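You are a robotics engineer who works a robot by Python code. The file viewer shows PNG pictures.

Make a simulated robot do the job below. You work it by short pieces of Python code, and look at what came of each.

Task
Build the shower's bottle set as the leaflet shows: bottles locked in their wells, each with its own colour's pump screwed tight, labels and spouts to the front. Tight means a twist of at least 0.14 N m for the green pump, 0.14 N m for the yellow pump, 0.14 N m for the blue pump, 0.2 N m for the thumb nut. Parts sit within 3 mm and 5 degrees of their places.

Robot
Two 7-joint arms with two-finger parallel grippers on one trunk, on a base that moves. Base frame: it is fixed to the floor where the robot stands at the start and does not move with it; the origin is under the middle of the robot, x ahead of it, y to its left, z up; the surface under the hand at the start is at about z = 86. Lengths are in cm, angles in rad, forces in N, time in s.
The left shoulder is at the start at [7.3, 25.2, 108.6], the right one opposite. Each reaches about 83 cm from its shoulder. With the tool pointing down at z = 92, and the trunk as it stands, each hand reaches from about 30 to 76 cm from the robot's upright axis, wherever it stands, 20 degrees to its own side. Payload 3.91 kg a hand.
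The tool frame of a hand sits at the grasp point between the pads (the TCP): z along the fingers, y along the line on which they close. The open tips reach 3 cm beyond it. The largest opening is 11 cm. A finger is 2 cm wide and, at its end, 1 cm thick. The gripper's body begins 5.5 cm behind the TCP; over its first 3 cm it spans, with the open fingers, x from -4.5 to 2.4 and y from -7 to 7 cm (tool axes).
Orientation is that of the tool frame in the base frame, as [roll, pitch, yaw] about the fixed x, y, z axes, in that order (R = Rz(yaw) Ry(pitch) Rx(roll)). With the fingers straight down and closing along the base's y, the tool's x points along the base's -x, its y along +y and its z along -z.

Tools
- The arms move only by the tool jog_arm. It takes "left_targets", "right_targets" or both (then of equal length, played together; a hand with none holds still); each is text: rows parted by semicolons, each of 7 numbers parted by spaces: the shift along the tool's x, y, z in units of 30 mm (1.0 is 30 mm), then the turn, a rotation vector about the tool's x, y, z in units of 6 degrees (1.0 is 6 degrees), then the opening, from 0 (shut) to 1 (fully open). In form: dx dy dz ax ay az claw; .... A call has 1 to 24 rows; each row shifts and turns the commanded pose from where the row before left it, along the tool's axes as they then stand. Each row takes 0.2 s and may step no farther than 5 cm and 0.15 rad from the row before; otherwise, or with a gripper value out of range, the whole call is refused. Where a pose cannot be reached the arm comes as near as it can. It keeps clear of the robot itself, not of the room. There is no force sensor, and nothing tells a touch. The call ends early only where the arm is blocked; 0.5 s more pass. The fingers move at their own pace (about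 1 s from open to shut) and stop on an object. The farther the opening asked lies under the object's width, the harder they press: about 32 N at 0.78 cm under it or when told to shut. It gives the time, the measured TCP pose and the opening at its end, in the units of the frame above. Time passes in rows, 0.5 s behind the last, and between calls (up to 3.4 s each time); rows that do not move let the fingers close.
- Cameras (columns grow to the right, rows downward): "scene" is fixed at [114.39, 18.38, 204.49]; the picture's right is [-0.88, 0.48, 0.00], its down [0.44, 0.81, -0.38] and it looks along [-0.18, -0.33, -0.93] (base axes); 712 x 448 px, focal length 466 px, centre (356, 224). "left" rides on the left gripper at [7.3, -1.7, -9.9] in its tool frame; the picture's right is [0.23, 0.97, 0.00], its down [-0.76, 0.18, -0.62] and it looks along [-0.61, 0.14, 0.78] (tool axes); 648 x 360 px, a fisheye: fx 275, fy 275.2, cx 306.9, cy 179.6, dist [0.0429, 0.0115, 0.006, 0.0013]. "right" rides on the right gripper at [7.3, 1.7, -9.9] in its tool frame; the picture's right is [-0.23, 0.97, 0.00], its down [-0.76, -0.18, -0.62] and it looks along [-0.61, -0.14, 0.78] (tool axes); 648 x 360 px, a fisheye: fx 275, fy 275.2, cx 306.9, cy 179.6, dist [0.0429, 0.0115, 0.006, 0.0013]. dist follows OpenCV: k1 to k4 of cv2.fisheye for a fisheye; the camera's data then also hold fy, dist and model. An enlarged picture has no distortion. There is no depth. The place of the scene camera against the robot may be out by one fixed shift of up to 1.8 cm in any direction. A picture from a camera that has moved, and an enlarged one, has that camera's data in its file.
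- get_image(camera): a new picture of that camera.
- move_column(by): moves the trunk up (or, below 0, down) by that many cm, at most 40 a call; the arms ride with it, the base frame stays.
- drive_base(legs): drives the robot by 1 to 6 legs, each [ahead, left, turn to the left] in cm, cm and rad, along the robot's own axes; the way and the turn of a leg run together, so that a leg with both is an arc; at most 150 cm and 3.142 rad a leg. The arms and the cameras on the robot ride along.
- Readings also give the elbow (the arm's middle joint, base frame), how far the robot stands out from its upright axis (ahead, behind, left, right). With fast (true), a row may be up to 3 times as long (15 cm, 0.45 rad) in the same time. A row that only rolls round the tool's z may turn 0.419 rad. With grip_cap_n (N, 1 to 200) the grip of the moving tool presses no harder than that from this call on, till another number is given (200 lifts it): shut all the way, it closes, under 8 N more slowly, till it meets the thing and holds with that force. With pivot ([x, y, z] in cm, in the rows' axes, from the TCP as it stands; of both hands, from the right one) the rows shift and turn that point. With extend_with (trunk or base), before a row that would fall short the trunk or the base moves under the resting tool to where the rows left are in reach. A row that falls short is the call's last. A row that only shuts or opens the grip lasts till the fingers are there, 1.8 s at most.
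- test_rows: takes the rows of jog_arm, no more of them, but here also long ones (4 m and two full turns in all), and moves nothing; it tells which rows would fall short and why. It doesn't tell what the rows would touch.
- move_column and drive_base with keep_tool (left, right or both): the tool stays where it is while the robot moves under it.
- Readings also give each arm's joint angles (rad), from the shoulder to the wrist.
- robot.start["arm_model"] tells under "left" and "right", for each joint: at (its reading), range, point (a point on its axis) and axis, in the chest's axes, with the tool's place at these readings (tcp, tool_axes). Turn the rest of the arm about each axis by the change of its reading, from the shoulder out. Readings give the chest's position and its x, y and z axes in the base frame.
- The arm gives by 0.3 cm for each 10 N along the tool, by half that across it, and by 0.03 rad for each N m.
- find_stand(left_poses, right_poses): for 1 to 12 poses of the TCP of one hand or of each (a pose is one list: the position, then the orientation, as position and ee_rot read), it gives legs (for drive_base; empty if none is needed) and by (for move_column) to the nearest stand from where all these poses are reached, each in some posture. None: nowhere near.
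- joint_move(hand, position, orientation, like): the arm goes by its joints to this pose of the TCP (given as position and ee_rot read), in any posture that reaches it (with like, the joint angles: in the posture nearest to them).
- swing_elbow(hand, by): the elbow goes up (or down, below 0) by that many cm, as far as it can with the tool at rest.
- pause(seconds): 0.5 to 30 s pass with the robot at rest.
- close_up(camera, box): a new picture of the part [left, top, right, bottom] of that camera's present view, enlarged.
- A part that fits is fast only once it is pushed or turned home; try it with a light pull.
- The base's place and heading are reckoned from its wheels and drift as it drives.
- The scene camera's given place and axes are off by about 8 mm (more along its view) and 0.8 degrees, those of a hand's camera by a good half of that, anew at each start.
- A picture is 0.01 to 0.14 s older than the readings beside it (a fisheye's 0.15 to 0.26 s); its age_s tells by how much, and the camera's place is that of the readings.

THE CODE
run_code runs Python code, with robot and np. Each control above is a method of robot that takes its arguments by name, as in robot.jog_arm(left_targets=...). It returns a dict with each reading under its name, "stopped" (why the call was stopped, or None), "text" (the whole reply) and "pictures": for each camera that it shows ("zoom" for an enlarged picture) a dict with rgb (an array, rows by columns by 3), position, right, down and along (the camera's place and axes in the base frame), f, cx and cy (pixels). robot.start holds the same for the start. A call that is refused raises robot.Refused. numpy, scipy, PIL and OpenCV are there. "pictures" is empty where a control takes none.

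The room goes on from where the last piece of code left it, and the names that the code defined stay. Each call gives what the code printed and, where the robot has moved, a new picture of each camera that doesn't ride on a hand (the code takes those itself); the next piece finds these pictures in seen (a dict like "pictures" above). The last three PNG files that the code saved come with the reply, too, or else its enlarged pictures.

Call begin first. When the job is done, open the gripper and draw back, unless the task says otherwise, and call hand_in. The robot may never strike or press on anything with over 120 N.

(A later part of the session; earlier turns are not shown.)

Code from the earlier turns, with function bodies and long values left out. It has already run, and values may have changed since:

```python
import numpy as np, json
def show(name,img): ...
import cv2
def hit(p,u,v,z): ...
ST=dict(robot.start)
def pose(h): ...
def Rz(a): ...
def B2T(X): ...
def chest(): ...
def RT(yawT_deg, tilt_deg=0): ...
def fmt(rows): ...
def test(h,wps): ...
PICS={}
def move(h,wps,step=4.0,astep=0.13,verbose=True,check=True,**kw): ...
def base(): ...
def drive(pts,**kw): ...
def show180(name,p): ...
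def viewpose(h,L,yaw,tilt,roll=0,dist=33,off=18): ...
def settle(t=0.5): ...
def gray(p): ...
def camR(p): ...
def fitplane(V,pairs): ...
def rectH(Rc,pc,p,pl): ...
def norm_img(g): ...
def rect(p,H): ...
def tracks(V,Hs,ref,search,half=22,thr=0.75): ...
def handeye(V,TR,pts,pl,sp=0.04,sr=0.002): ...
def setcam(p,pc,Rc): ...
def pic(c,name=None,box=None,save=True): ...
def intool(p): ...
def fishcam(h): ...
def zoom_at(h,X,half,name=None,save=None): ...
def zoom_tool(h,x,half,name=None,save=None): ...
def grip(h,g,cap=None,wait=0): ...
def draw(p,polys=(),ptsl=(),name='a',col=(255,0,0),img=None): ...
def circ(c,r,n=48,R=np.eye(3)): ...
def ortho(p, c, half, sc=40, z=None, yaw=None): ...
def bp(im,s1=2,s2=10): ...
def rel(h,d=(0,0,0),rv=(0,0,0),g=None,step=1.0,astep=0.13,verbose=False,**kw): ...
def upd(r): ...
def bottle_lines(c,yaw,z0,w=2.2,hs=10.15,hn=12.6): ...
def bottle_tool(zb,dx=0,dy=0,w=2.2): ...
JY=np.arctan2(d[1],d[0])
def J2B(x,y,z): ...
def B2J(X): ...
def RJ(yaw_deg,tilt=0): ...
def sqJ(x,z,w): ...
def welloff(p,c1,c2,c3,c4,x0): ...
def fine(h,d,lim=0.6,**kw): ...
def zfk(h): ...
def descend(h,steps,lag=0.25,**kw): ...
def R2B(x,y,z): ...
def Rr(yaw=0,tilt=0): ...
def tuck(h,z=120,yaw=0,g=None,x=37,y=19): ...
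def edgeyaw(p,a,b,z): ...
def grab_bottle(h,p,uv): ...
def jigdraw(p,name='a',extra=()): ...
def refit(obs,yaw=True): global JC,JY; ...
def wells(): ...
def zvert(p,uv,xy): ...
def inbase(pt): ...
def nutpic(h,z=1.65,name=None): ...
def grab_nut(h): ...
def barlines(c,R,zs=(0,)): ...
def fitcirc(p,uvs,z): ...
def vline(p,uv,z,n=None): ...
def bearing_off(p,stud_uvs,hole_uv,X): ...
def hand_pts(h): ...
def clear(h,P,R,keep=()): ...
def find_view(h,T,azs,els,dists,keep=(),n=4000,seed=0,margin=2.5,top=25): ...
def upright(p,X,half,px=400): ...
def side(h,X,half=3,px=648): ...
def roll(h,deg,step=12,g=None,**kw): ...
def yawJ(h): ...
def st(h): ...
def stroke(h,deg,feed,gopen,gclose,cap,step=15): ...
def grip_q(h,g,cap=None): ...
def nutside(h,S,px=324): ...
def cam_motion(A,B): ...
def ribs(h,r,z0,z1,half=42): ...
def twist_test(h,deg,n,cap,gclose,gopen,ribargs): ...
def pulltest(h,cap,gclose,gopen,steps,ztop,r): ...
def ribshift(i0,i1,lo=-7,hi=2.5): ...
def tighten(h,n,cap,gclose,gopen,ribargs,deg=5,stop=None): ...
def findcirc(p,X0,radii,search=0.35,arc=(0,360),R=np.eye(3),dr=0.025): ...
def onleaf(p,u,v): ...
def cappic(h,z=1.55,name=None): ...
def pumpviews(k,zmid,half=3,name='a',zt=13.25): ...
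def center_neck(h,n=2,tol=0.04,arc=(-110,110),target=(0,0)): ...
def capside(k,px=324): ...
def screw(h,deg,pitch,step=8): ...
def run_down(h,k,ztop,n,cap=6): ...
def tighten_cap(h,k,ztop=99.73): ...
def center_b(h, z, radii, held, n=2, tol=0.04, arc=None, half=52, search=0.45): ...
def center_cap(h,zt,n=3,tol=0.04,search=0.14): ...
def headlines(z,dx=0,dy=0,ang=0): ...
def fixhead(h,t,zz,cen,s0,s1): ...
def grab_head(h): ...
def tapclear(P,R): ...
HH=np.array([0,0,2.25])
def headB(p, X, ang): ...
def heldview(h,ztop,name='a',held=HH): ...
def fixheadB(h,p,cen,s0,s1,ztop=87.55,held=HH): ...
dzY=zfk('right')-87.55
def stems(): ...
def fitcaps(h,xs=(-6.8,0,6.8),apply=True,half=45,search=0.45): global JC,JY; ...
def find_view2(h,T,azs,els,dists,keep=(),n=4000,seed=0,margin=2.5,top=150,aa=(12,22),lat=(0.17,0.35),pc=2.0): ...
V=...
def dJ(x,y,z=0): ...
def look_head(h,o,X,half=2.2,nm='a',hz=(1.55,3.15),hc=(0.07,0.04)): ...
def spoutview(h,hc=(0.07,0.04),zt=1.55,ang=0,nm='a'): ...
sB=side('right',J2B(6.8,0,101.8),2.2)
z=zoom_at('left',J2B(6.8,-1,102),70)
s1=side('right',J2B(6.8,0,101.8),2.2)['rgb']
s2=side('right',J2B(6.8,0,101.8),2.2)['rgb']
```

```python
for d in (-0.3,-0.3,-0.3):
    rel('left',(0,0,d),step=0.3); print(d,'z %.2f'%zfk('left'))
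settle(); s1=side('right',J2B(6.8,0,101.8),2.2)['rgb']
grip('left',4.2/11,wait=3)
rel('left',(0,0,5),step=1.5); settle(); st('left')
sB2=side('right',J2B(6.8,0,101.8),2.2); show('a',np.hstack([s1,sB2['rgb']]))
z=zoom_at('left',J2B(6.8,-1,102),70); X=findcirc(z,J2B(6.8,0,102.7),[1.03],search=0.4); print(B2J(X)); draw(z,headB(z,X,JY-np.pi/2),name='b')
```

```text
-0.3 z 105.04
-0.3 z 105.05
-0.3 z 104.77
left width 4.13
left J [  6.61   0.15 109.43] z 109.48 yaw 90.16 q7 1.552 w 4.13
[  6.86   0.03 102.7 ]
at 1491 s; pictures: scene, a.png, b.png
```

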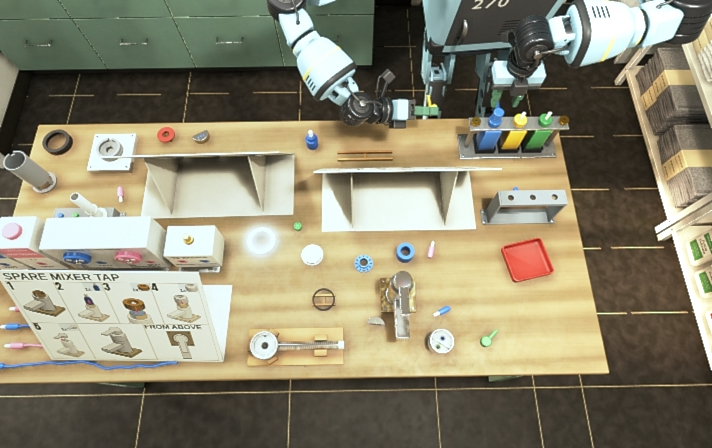

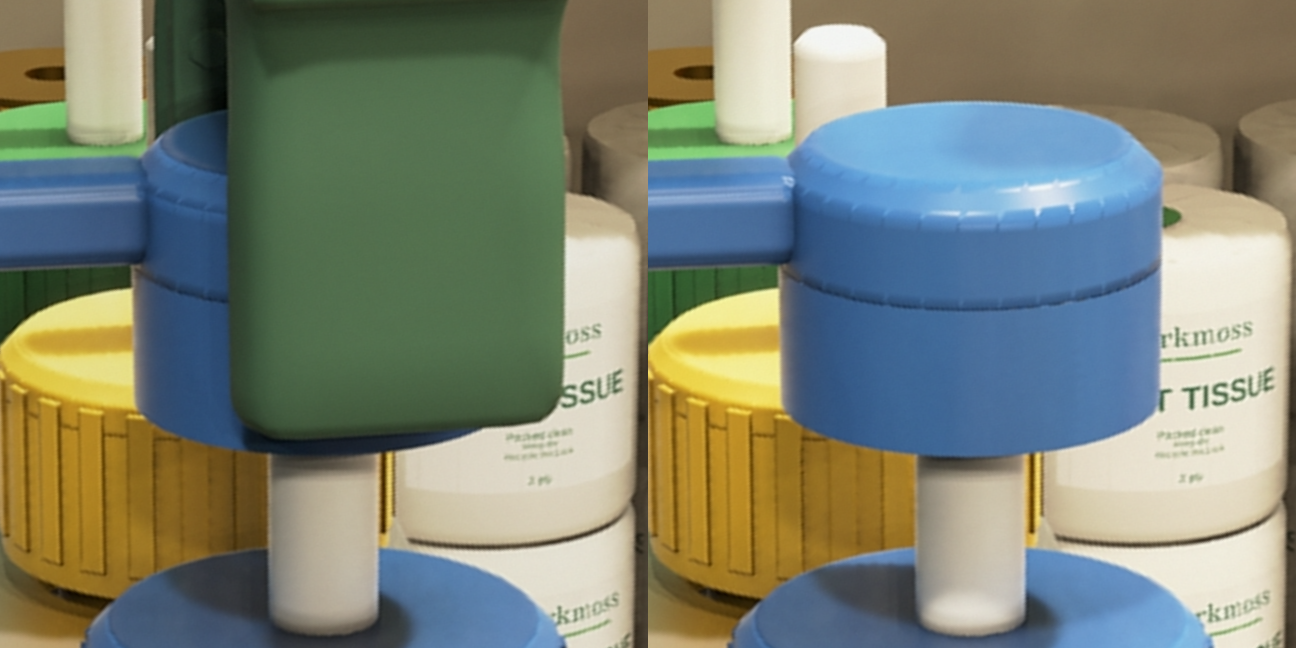

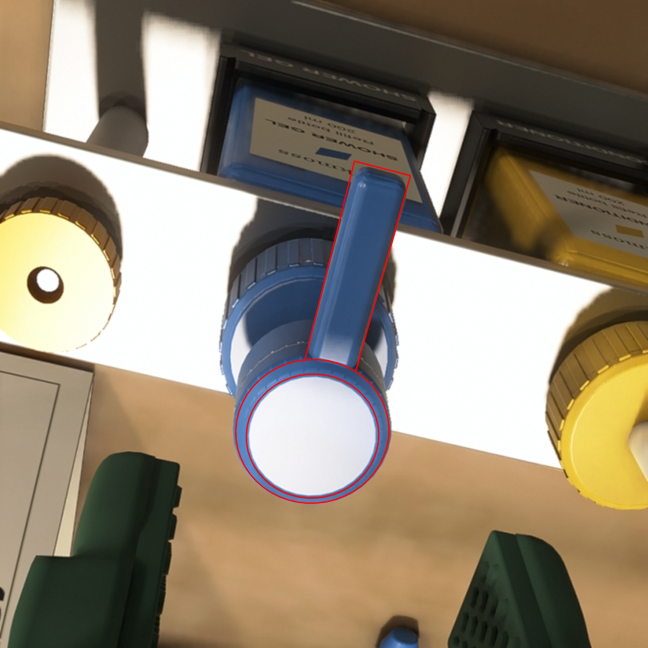

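```python
move('left',[(J2B(6.86,0.0,104.45),RJ(90))],step=1.2); settle(); st('left')
grip('left',2.95/11,6,wait=1); grip('left',2.3/11,6,wait=3); grip('left',1.6/11,28,wait=2); settle()
descend('left',[0.2,0.2,0.2,0.15],lag=0.8); settle()
s1=side('right',J2B(6.8,0,101.8),2.2)['rgb']
rel('left',(0,0,0.6),step=0.3)
grip('left',4.2/11,wait=3)
rel('left',(0,0,5),step=1.5); settle(); st('left')
sB2=side('right',J2B(6.8,0,101.8),2.2); show('a',np.hstack([s1,sB2['rgb']]))
z=zoom_at('left',J2B(6.8,-1,102),70); X=findcirc(z,J2B(6.8,0,102.7),[1.03],search=0.4); print(B2J(X)); draw(z,headB(z,X,JY-np.pi/2),name='b')
```

```text
left T [ 21.07   7.04 104.44] err [ 0.12 -0.13 -0.01] rot [ 0.19 -0.01  0.16] w 4.13 q [1.976, 0.072, -1.747, 1.752, 1.709, -1.381, 1.576]
left J [  7.03  -0.04 104.45] z 104.46 yaw 90.16 q7 1.576 w 4.13
left width 2.96
left width 2.56
left width 2.52
cmd 104.27 z 104.47 lag 0.20
cmd 104.07 z 104.48 lag 0.41
cmd 103.87 z 104.45 lag 0.58
cmd 103.72 z 104.39 lag 0.67
left width 4.2
left J [  7.07  -0.14 109.45] z 109.44 yaw 89.98 q7 1.552 w 4.20
[  6.71  -0.09 102.7 ]
at 1503 s; pictures: scene, a.png, b.png
```

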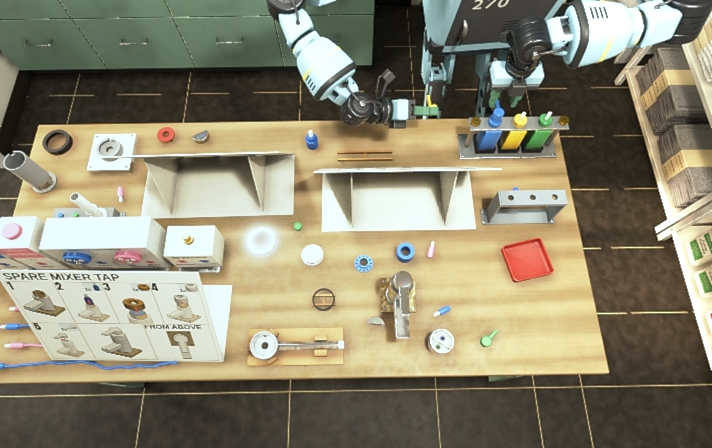

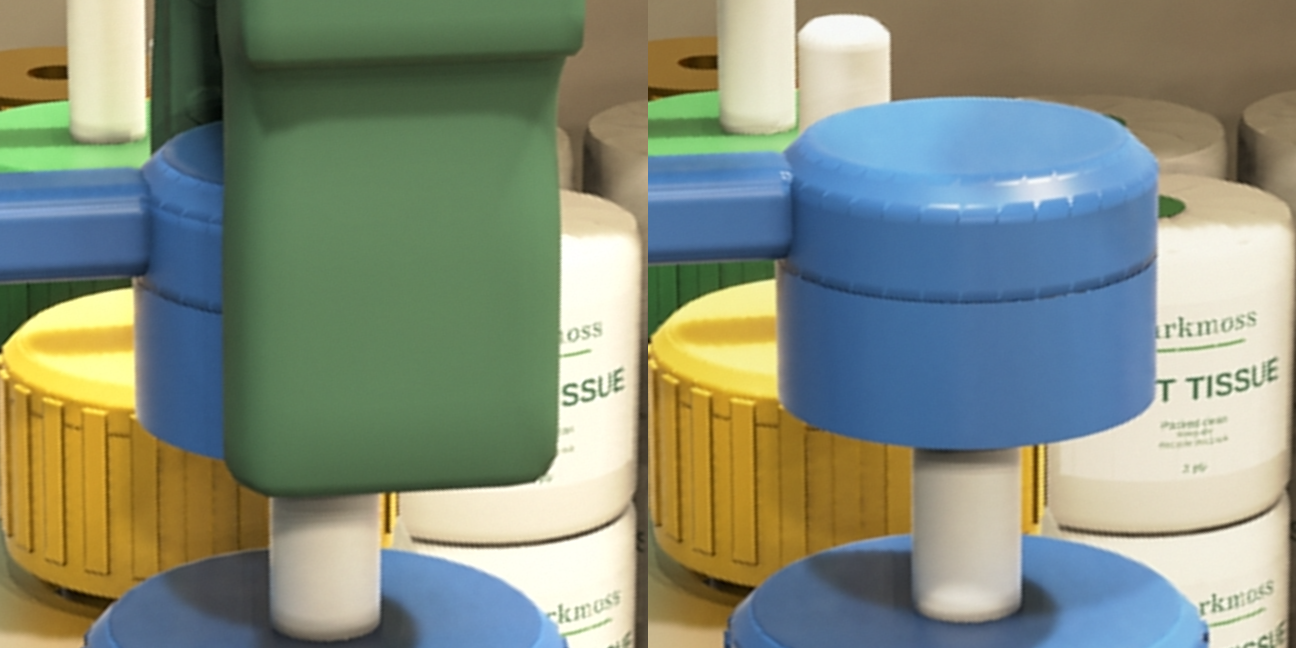

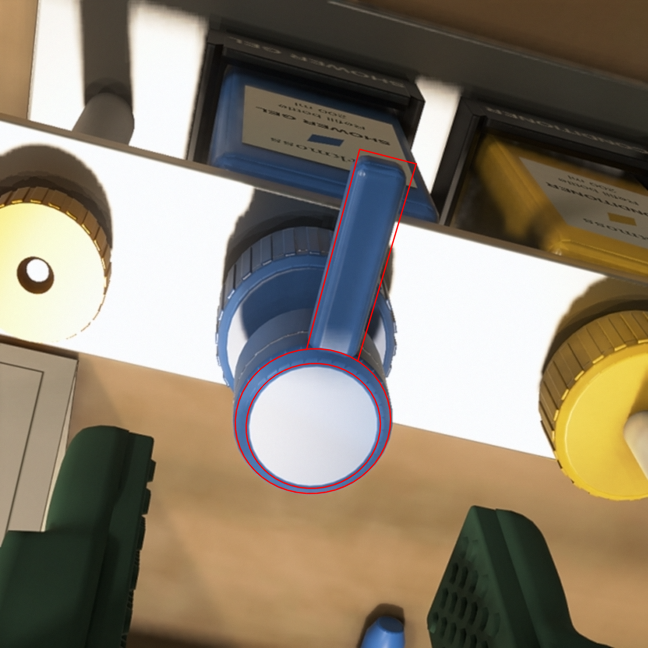

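```python
move('left',[(J2B(6.8,0,116),RJ(90)),(J2B(-24,-5,118),RJ(90),0.9)],step=3)
move('right',[(V[0]+[0,0,10],V[1]),(J2B(22,-4,118),RJ(95,15))],step=2.5,astep=0.1)
VL2=find_view2('left',J2B(0,0,102.6),(-12,12),(6,22),(22,30),keep=[(J2B(0,0,0),2.5,101),(J2B(0,-2,0),9,108)],margin=3.5,pc=3,aa=(12,25),lat=(0,0.15))
print(HH,dzY, Rz(-JY)@RJ(90,15))
```

```text
left T [-10.4    4.89 117.77] err [-0.01  0.28 -0.23] rot [-0.24 -0.16 -0.02] w 9.9 q [2.211, 1.056, -1.564, 2.22, 1.95, -1.728, 1.115]
right T [ 35.51   1.75 118.09] err [-0.18 -0.03  0.09] rot [ 0.3  -0.57  0.21] w 2.53 q [2.44, 0.955, -1.702, 2.468, -1.314, 1.515, -1.663]
view [ -3.26  14.15 108.2 ] J [-17.8    5.04 108.2 ] z axis [ 0.9  -0.26 -0.34] x axis [-0.42 -0.62 -0.66] az el [-1.48 10.16] D 30.0 path clearance 4.2
[0.   0.   2.25] 1.8485963539740027 [[ 0.   -1.   -0.  ]
 [-0.97 -0.    0.26]
 [-0.26  0.   -0.97]]
at 1511 s; pictures: scene
```

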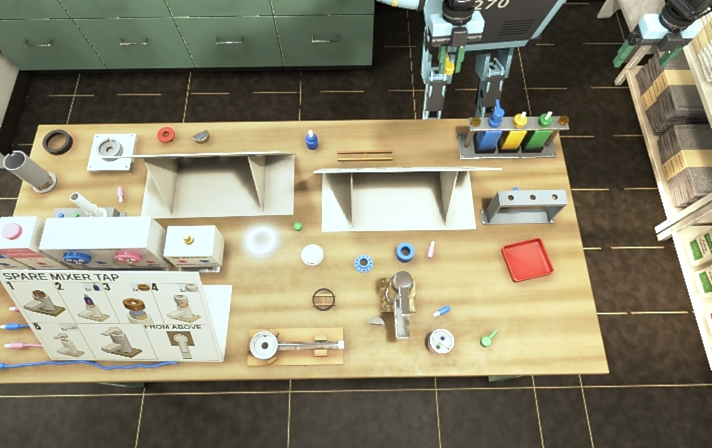

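```python
VL2=find_view2('left',J2B(0,0,102.6),(7,12),(6,16),(24,30),keep=[(J2B(0,0,0),2.5,101),(J2B(0,-2,0),9,108)],margin=3.5,pc=3,aa=(12,25),lat=(0,0.15))
move('left',[(VL2[0]+[0,0,6],VL2[1]),VL2],step=2.5,astep=0.1)
RY=RJ(90,15)
def headpose(x,y,ztcp,R=RY,held=HH):
    P=J2B(x,y,0)-R@held; P[2]=ztcp; return (P,R)
move('right',[headpose(0,0,116),headpose(0,0,107.3)],step=2)
settle(); st('right')
sv=side('left',J2B(0,0,103),3.2); show('a',sv['rgb'])
im,p=heldview('right',zfk('right')-dzY,'b')
```

```text
view [ -2.6    8.5  112.06] J [-16.68  -0.54 112.06] z axis [ 0.89 -0.07 -0.44] x axis [-0.45 -0.22 -0.87] az el [ 8.32 15.33] D 29.9 path clearance 3.8
left T [ -2.39   8.3  111.95] err [ 0.09 -0.27 -0.11] rot [ 0.33  0.37 -0.08] w 9.9 q [1.529, 1.23, -1.351, 2.082, 2.426, -0.911, -0.888]
right T [ 13.91   7.   107.22] err [-0.13 -0.02 -0.08] rot [ 0.02  0.22 -0.25] w 2.53 q [2.203, 0.152, -1.866, 2.012, -1.553, 1.283, -1.223]
right J [ -0.11  -0.66 107.21] z 107.20 yaw 89.70 q7 -1.223 w 2.53
at 1520 s; pictures: scene, a.png, b.png
```

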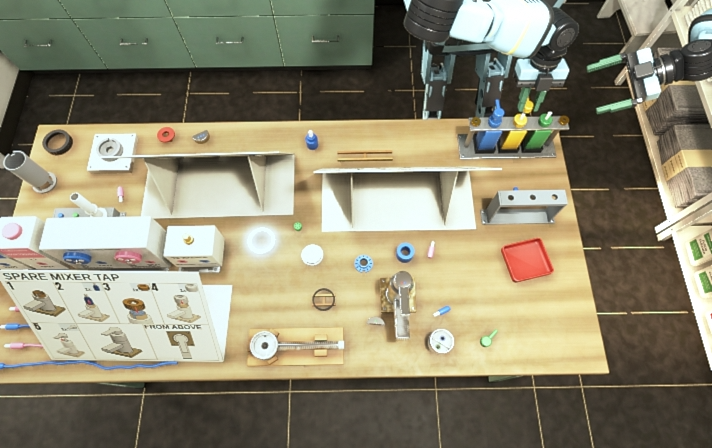

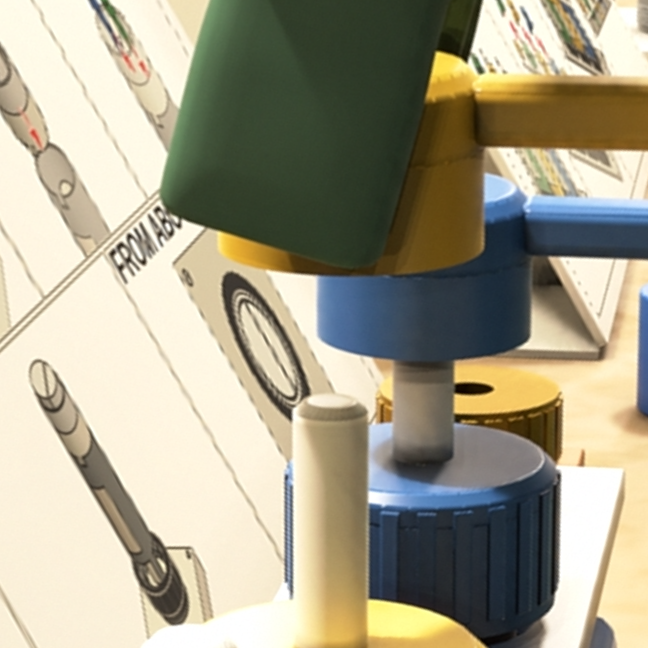

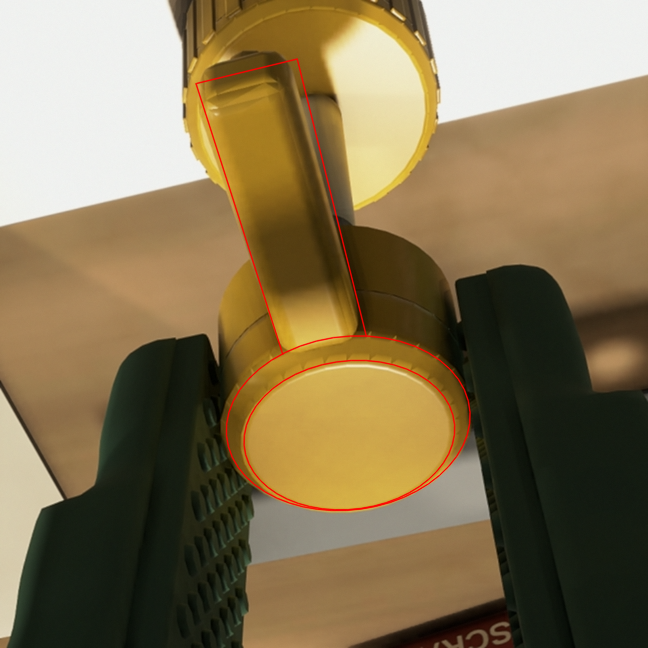

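```python
def look_b(h,o,X,dz,nm='a',held=HH):
    sv=side(o,X,2.2); zt=zfk(h)-dz; P,R=pose(h); H=P+R@held
    p=zoom_at(h,np.r_[H[:2],zt-1.8]+dJ(0,-0.3),48); P,R=p['tcp']; H=P+R@held
    C=findcirc(p,np.r_[H[:2],zt],[1.04],search=0.3); print('head centre minus held pt',Rz(-JY)@np.r_[(C-H)[:2],0])
    L=[circ(C,1.04)]+[np.array([C+dJ(s*0.37,0,-1.5),C+dJ(s*0.37,0,-5.5)]) for s in(1,-1)]+[circ(np.r_[C[:2],99.6],1.52)]
    show(nm,np.hstack([sv['rgb'],cv2.resize(draw(p,L,name=None),(648,648))])); return sv,p,C
fine('right',dJ(0,0.21,-1.1),step=0.4); settle(); st('right')
sv,p,C=look_b('right','left',J2B(0,0,102.4),1.85)
```

```text
right J [ -0.02  -0.51 106.26] z 106.20 yaw 89.70 q7 -1.215 w 2.53
head centre minus held pt [0.01 0.17 0.  ]
at 1521 s; pictures: scene, a.png
```

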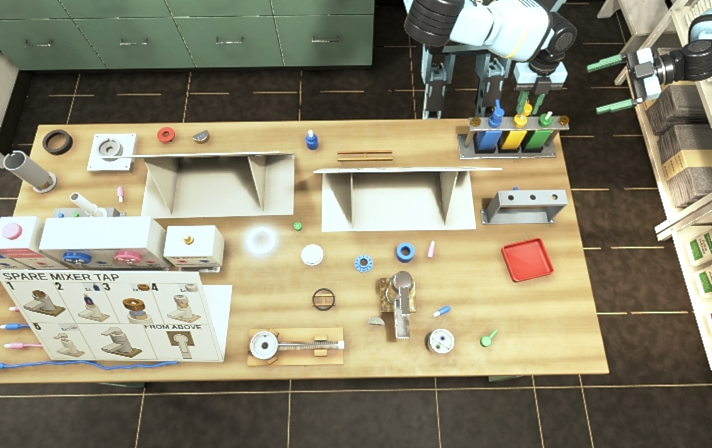

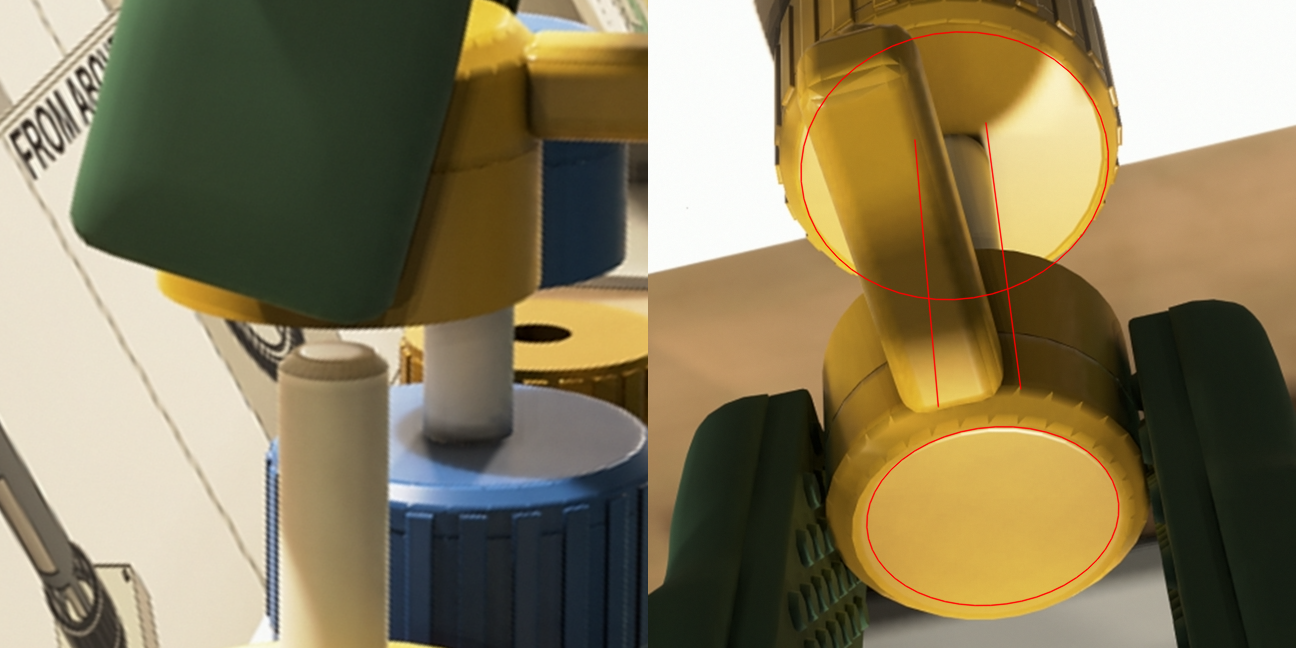

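```python
fine('right',dJ(0.03,0.10,-0.3),step=0.4); settle(); st('right')
sv,p,C=look_b('right','left',J2B(0,0,102.4),1.70)
def spout_b(h,C,nm='b',half=62,ang=0):
    p=zoom_at(h,C+dJ(0,-1.8),half); X=findcirc(p,C,[1.04],search=0.25); R=Rz(JY-np.pi/2+np.radians(ang))
    L=[circ(X,1.04)]+[X+np.array([[1.3,y,dz],[4.1,y,dz]])@R.T for y,dz in[(0.4,-0.25),(-0.4,-0.25)]]+[np.array([J2B(-8,y,97.6),J2B(8,y,97.6)]) for y in(-2.1,2.1)]
    draw(p,L,name=nm); return p,X
p,X=spout_b('right',C)
```

```text
right J [  0.05  -0.4  105.84] z 105.87 yaw 89.70 q7 -1.215 w 2.53
head centre minus held pt [-0.01 -0.12  0.  ]
at 1522 s; pictures: scene, a.png, b.png
```

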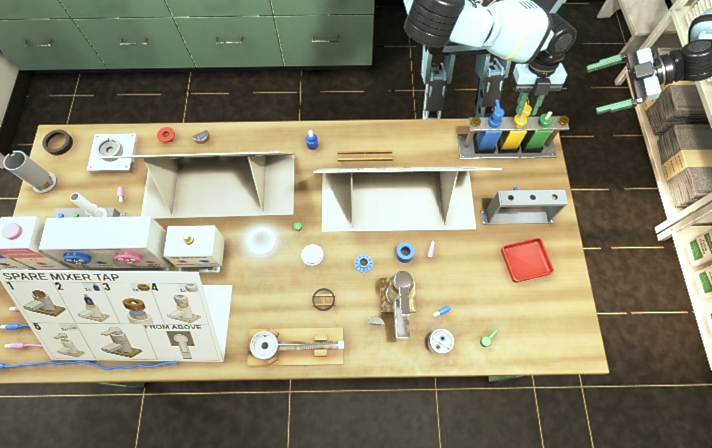

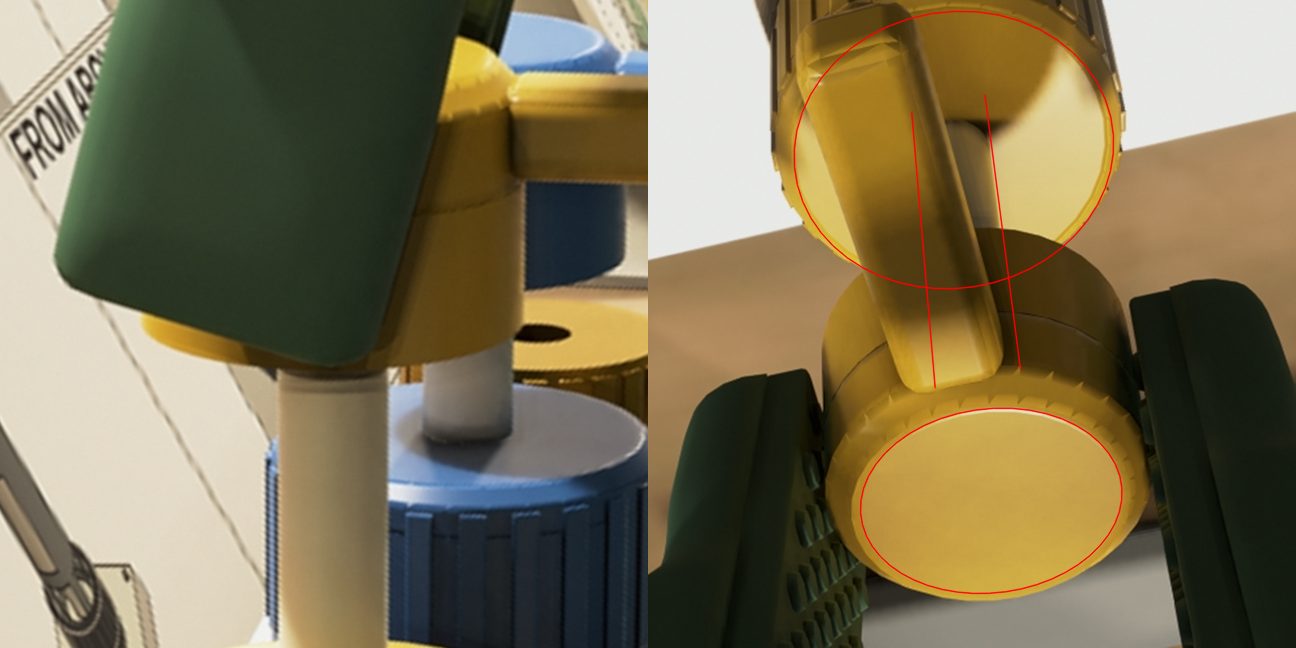

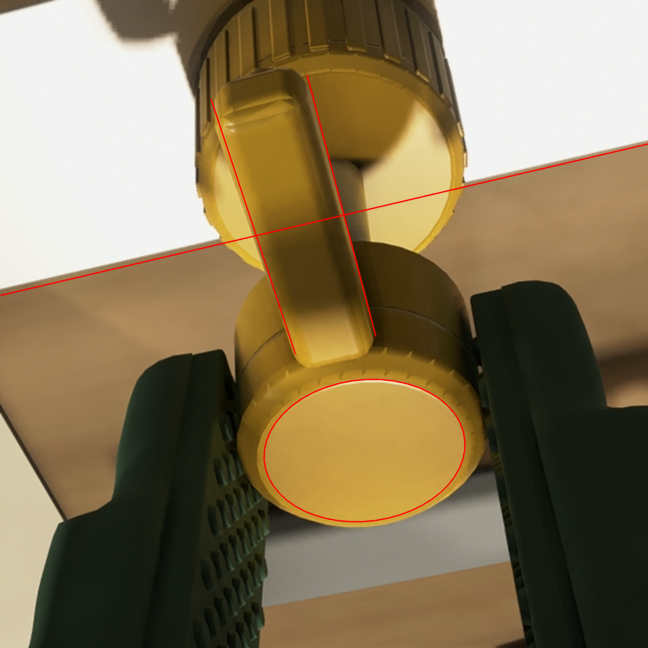

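```python
descend('right',[0.2,0.2,0.2,0.2],lag=0.2); settle(); st('right')
sv,p,C=look_b('right','left',J2B(0,0,101.8),1.77)
```

```text
cmd 105.67 z 105.66 lag -0.01
cmd 105.47 z 105.60 lag 0.13
cmd 105.27 z 105.45 lag 0.18
cmd 105.07 z 105.26 lag 0.18
right J [ -0.03  -0.31 105.25] z 105.25 yaw 89.70 q7 -1.208 w 2.53
head centre minus held pt [0.11 0.19 0.  ]
at 1525 s; pictures: scene, a.png
```

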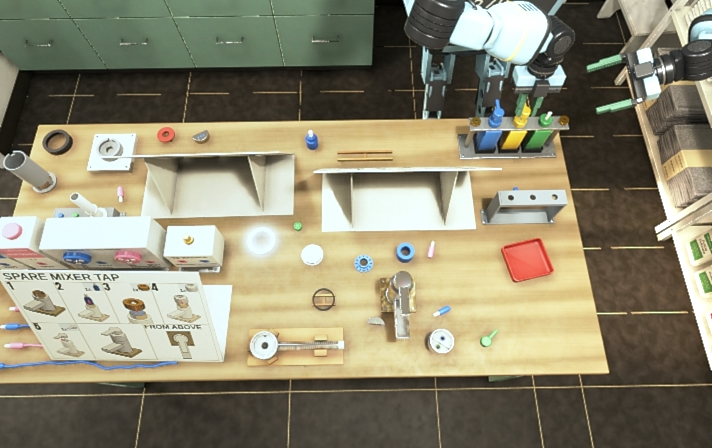

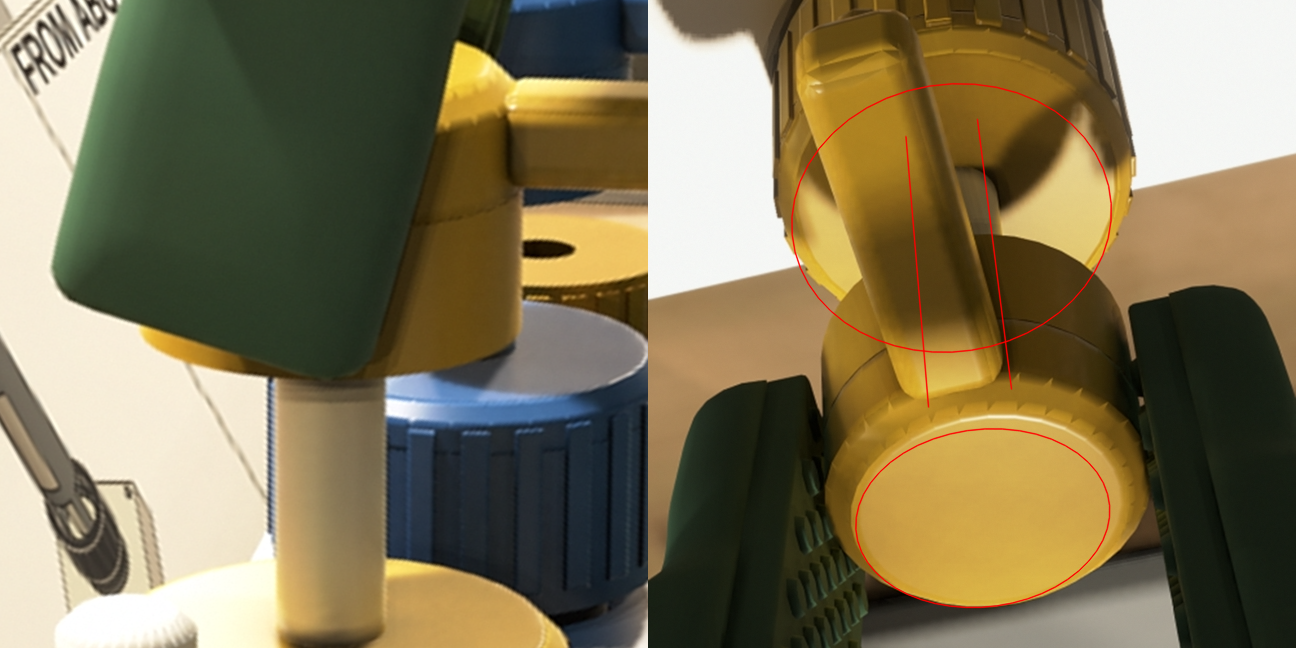

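```python
grip('right',1.6/11,28,wait=2); settle(); st('right')
descend('right',[0.2,0.2,0.15,0.15],lag=0.5); settle(); st('right')
sv,p,C=look_b('right','left',J2B(0,0,101.8),1.72)
```

```text
right width 2.51
right J [ -0.03  -0.33 105.22] z 105.19 yaw 89.76 q7 -1.206 w 2.51
cmd 104.99 z 105.17 lag 0.17
cmd 104.79 z 105.11 lag 0.31
cmd 104.64 z 104.87 lag 0.23
cmd 104.49 z 104.68 lag 0.19
right J [  0.02  -0.3  104.74] z 104.67 yaw 89.64 q7 -1.201 w 2.51
head centre minus held pt [0.05 0.14 0.  ]
at 1529 s; pictures: scene, a.png
```

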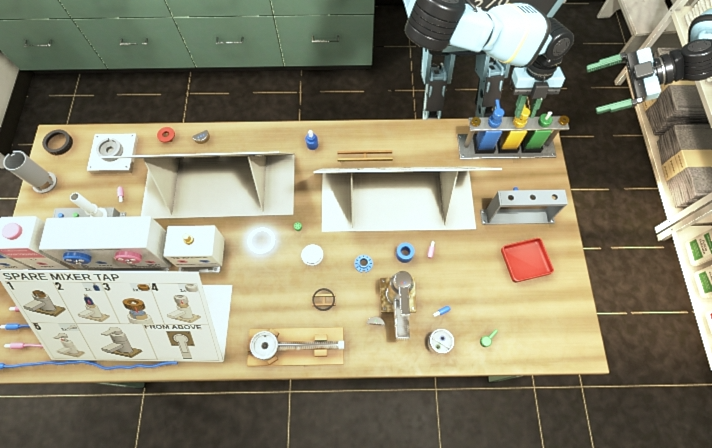

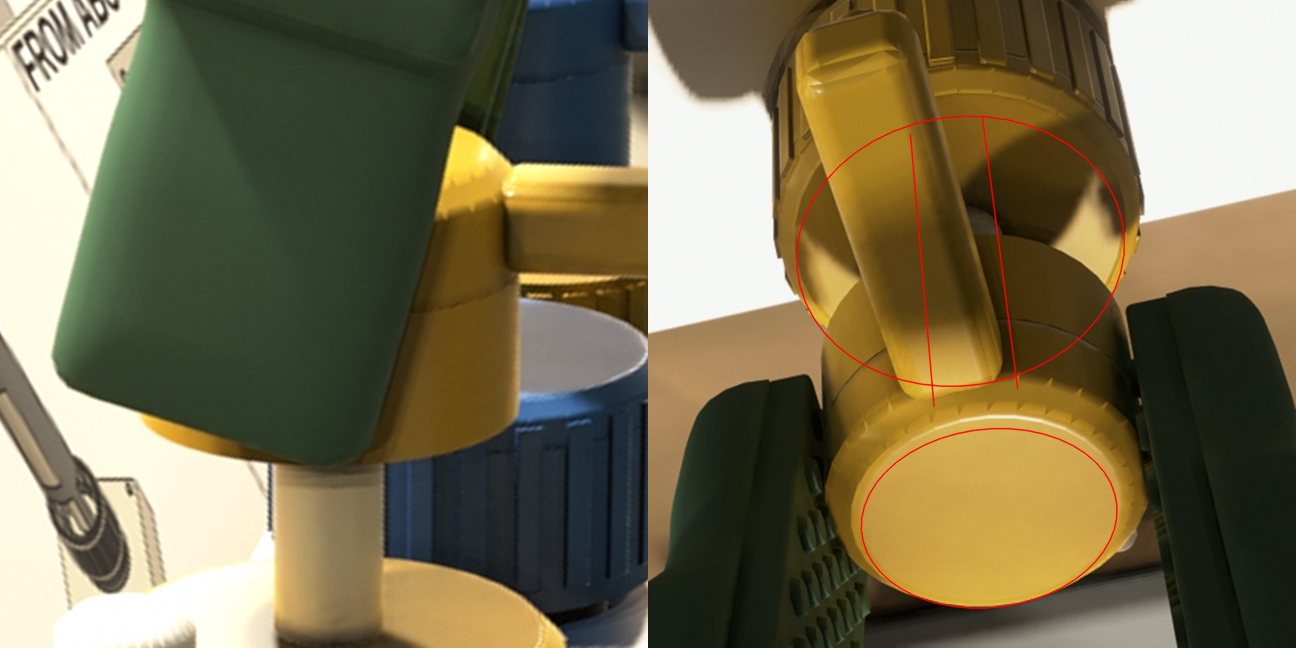

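```python
descend('right',[0.15,0.15,0.15],lag=0.45); settle(); st('right')
s1=side('left',J2B(0,0,101.3),2.2)['rgb']; show('a',s1)
```

```text
cmd 104.52 z 104.65 lag 0.13
cmd 104.37 z 104.58 lag 0.21
cmd 104.22 z 104.54 lag 0.32
right J [ -0.1   -0.45 104.56] z 104.54 yaw 89.70 q7 -1.194 w 2.51
at 1530 s; pictures: scene, a.png
```

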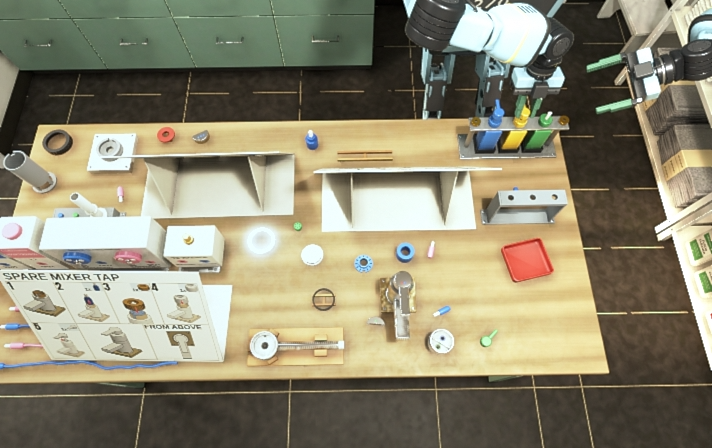

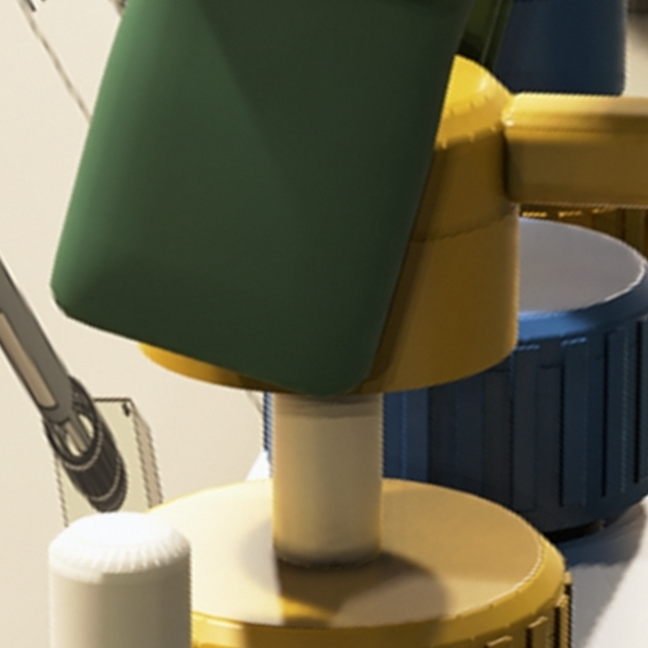

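```python
descend('right',[0.12],lag=0.45); settle()
s1=side('left',J2B(0,0,101.3),2.2)['rgb']
for d in (0.4,0.4,0.15,0.1):
    rel('right',(0,0,d),step=0.3); print('up',d,'z %.2f'%zfk('right'))
settle(); s2=side('left',J2B(0,0,101.3),2.2)['rgb']
show('a',np.hstack([s1,s2]))
```

```text
cmd 104.42 z 104.53 lag 0.12
up 0.4 z 104.54
up 0.4 z 104.56
up 0.15 z 104.75
up 0.1 z 104.76
at 1534 s; pictures: scene, a.png
```

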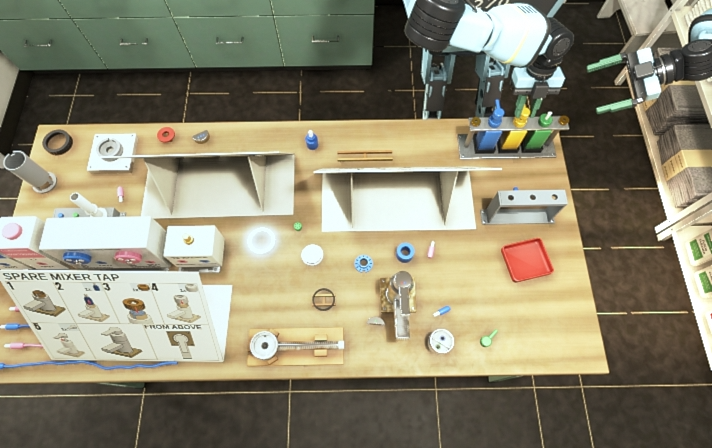

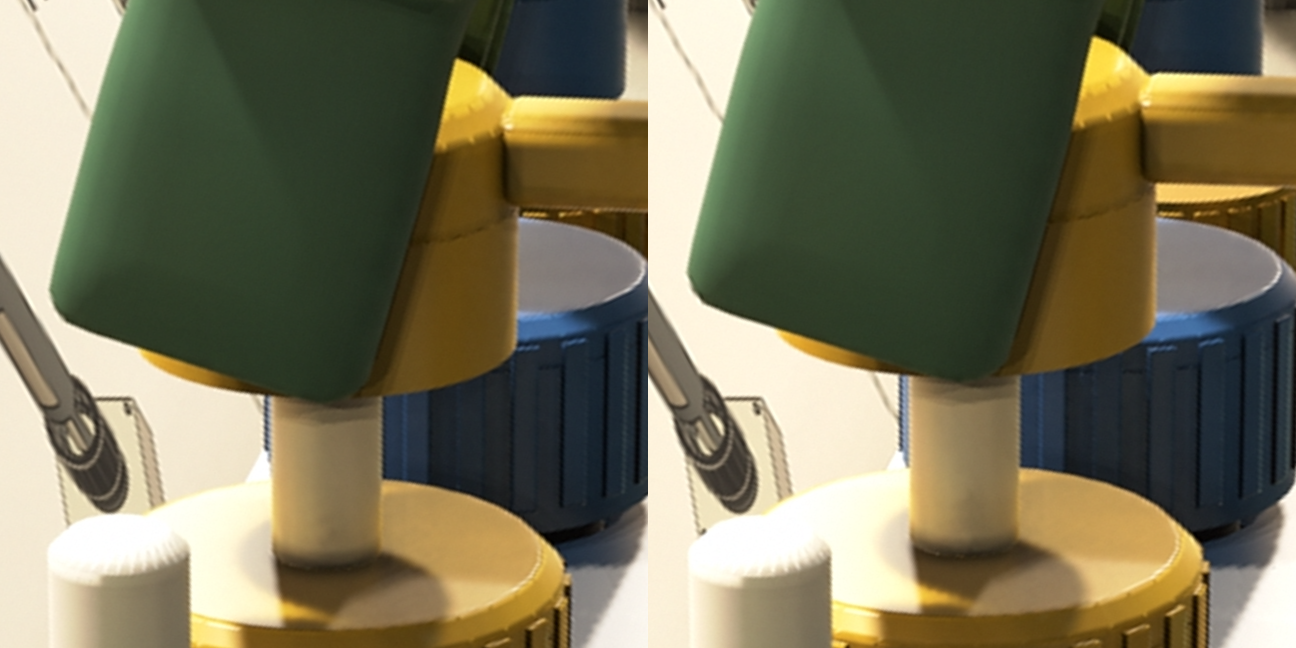

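```python
for d in (-0.35,-0.35,-0.3,0.65):
    rel('right',(0,0,d),step=0.3); print(d,'z %.2f'%zfk('right'))
grip('right',4.2/11,wait=3)
rel('right',(0,0,5),step=1.5); settle(); st('right')
s2=side('left',J2B(0,0,101.3),2.2)['rgb']; show('a',s2)
z=zoom_at('right',J2B(0,-1,102),70); X=findcirc(z,J2B(0,0,102.75),[1.03],search=0.4); print(B2J(X)); draw(z,headB(z,X,JY-np.pi/2),name='b')
```

```text
-0.35 z 104.69
-0.35 z 104.58
-0.3 z 104.52
0.65 z 104.56
right width 4.2
right J [ -0.04  -0.31 109.59] z 109.65 yaw 89.70 q7 -1.262 w 4.20
[  0.06   0.27 102.75]
at 1539 s; pictures: scene, a.png, b.png
```

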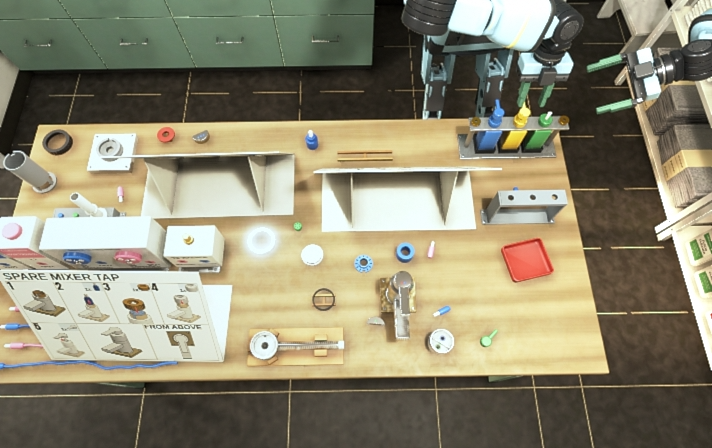

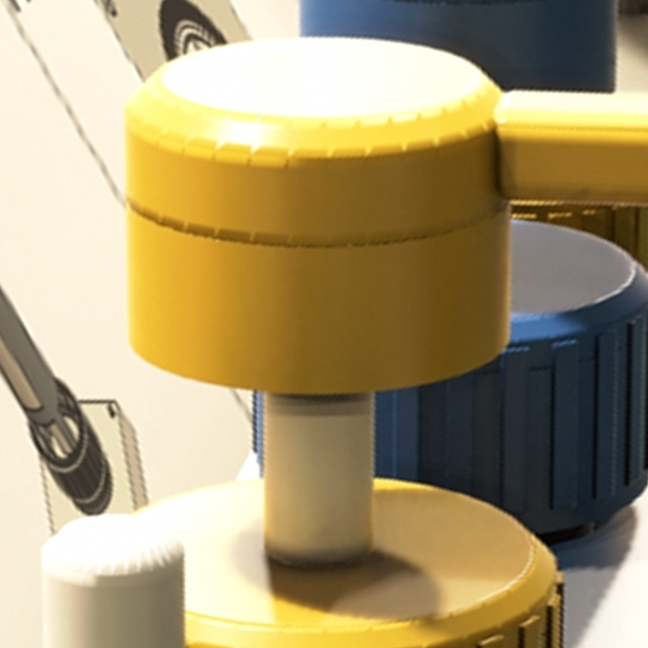

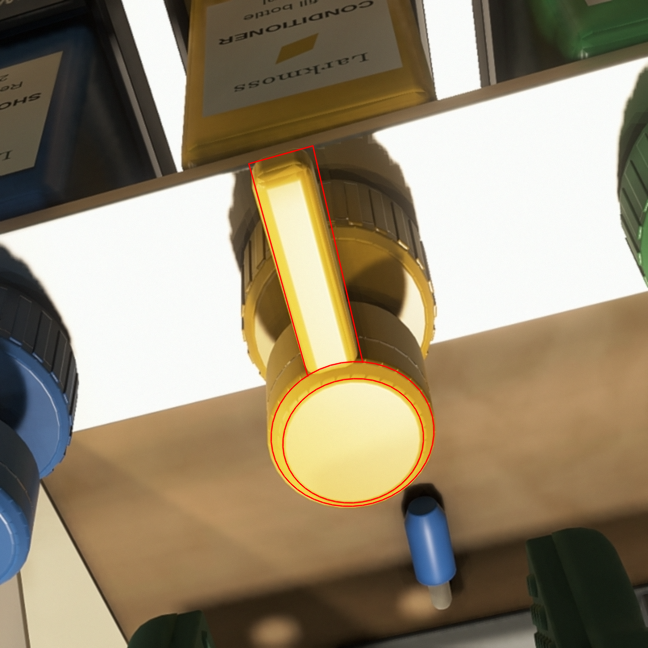

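```python
move('left',[(VL2[0]+[0,0,8]+dJ(-4,0),VL2[1]),(R2B(35,20,120),Rr(0),4.5/11)],step=3,astep=0.1)
P,R=pose('right'); move('right',[(P+[0,0,8],R),(R2B(35,-20,120),Rr(0),4.5/11)],step=3)
print({k:v for k,v in ST.items() if 'out' in k or 'elbow' in k or 'base' in k})
```

```text
left T [ -4.62   6.13 120.07] err [-0.08 -0.01  0.07] rot [ 0.16 -0.19  0.21] w 4.55 q [2.227, 0.862, -1.548, 2.129, 1.988, -1.709, 1.306]
right T [ 35.23   5.92 119.92] err [-0.22  0.01 -0.08] rot [-0.06  0.13 -0.08] w 4.5 q [2.335, 0.855, -1.695, 2.124, -1.119, 1.63, -1.88]
{'left_elbow': [-9.87, -14.6, 133.6], 'right_elbow': [75.2, -60.69, 135.52], 'stands out': [39.8, 28.0, 55.0, 55.1], "right joints allow a turn about the tool's z of": [5.236, -1.222], 'right hand out of reach, approached as far as the arm can': 'row 4 (row 4: joint 1, 6 at its end (1 is at the shoulder); short by 0.6 cm and 0.035 rad)', "left joints allow a turn about the tool's z of": [4.363, -1.745]}
at 1547 s; pictures: scene
```

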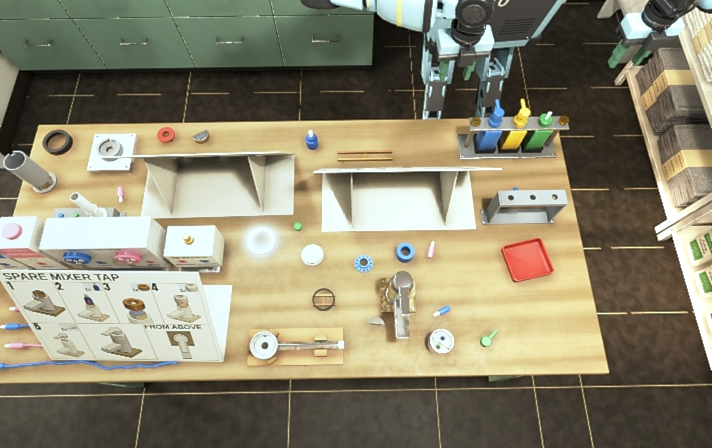

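```python
for h in ('right','left'):
    r=upd(robot.swing_elbow(hand=h,by=-15)); print(r['stopped'],ST[h+'_elbow'],ST['stands out'],ST[h+'_joint angles'])
print(base())
```

```text
None [75.93, -55.8, 125.31] [39.8, 28.0, 55.0, 54.3] [1.805, 0.78, -1.051, 2.126, -1.271, 2.005, -1.726]
None [-6.83, -12.16, 125.47] [39.8, 28.0, 54.5, 54.3] [1.817, 0.787, -1.058, 2.129, 1.871, -1.995, 1.414]
(np.float64(15.281109120910633), np.float64(-28.898801083000336), np.float64(89.74976730831324))
at 1550 s; pictures: scene
```

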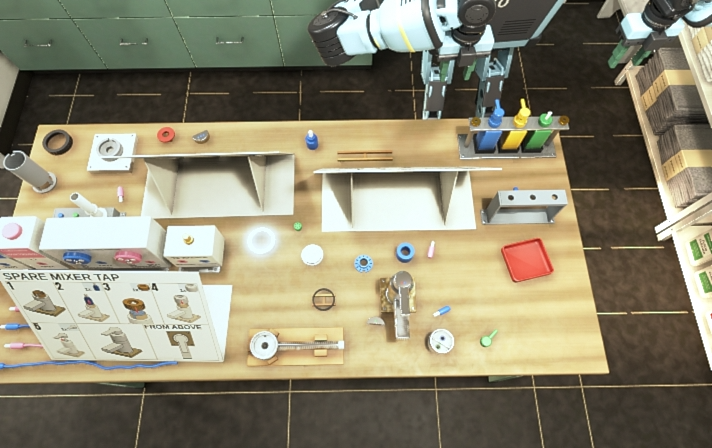

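```python
for h in ('right','left'):
    r=upd(robot.swing_elbow(hand=h,by=9)); print(r['stopped'],ST[h+'_elbow'],ST['stands out'])
drive([(10,-42),(0,)])
```

```text
None [75.68, -60.22, 133.92] [39.7, 28.0, 54.3, 54.8]
None [-10.18, -14.78, 134.07] [39.7, 28.0, 55.0, 54.9]
base [ 10.  -41.9  -0.3] stopped None stands out [39.7, 28.0, 54.9, 54.9]
at 1558 s; pictures: scene
```

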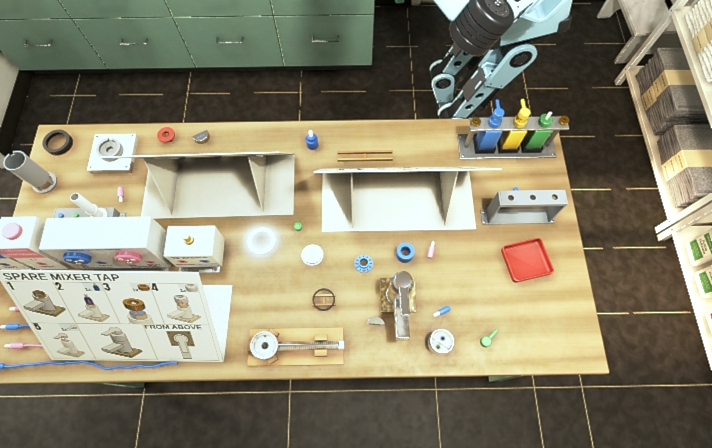

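```python
drive([(0,),(-31,-42),(-31,35)])
pic('left','lfull'); pic('right','rfull')
```

```text
base [-31.1  35.5  -0.7] stopped None stands out [39.7, 28.0, 54.9, 54.9]
at 1568 s; pictures: scene, lfull.png, rfull.png
```

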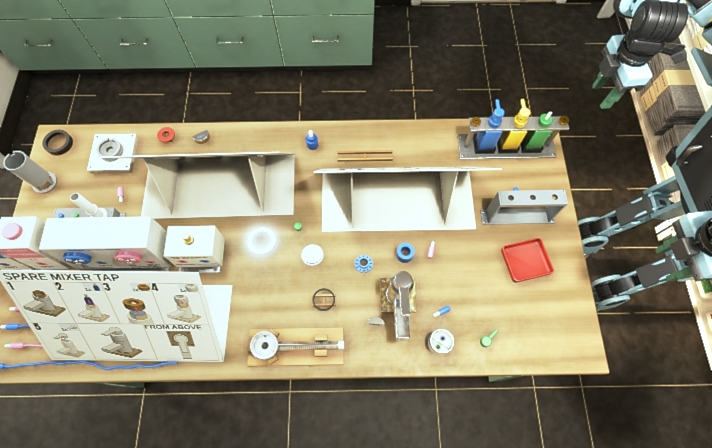

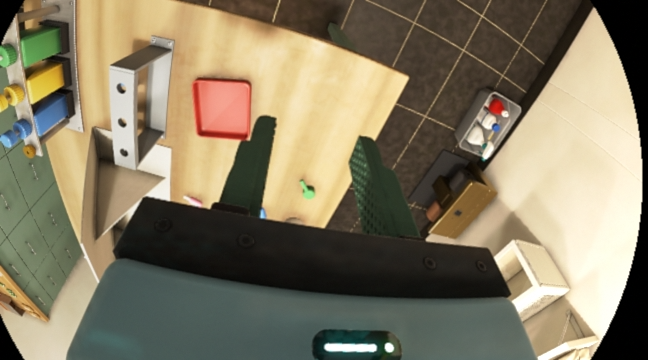

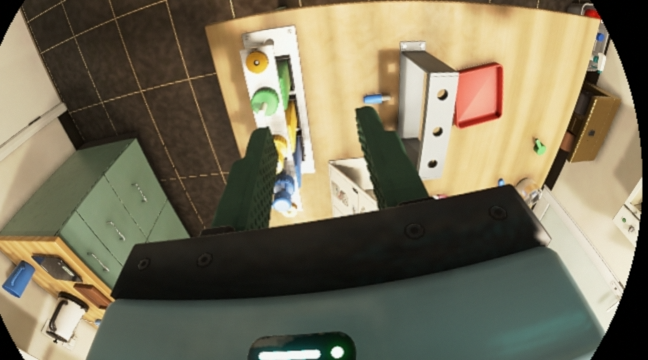

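```python
pl=PICS['lfull']
G=hit(pl,310,193,87.3); print('green',B2T(G)); print('corner',B2T(hit(pl,409,77,86)),'edge',B2T(hit(pl,250,22,86)), 'corner R',B2T(hit(PICS['rfull'],206,27,86)))
z=zoom_at('left',G,30,'a')
print(test('left',[(np.r_[G[:2],105],RT(44)),(np.r_[G[:2],89.1],RT(44))]))
```

```text
green [33.6  61.95 87.3 ]
corner [ 5.62 72.69 86.  ] edge [ 3.07 45.3  86.  ] corner R [-2.68 -0.28 86.  ]
every row is in reach
at 1568 s; pictures: scene, a.png
```

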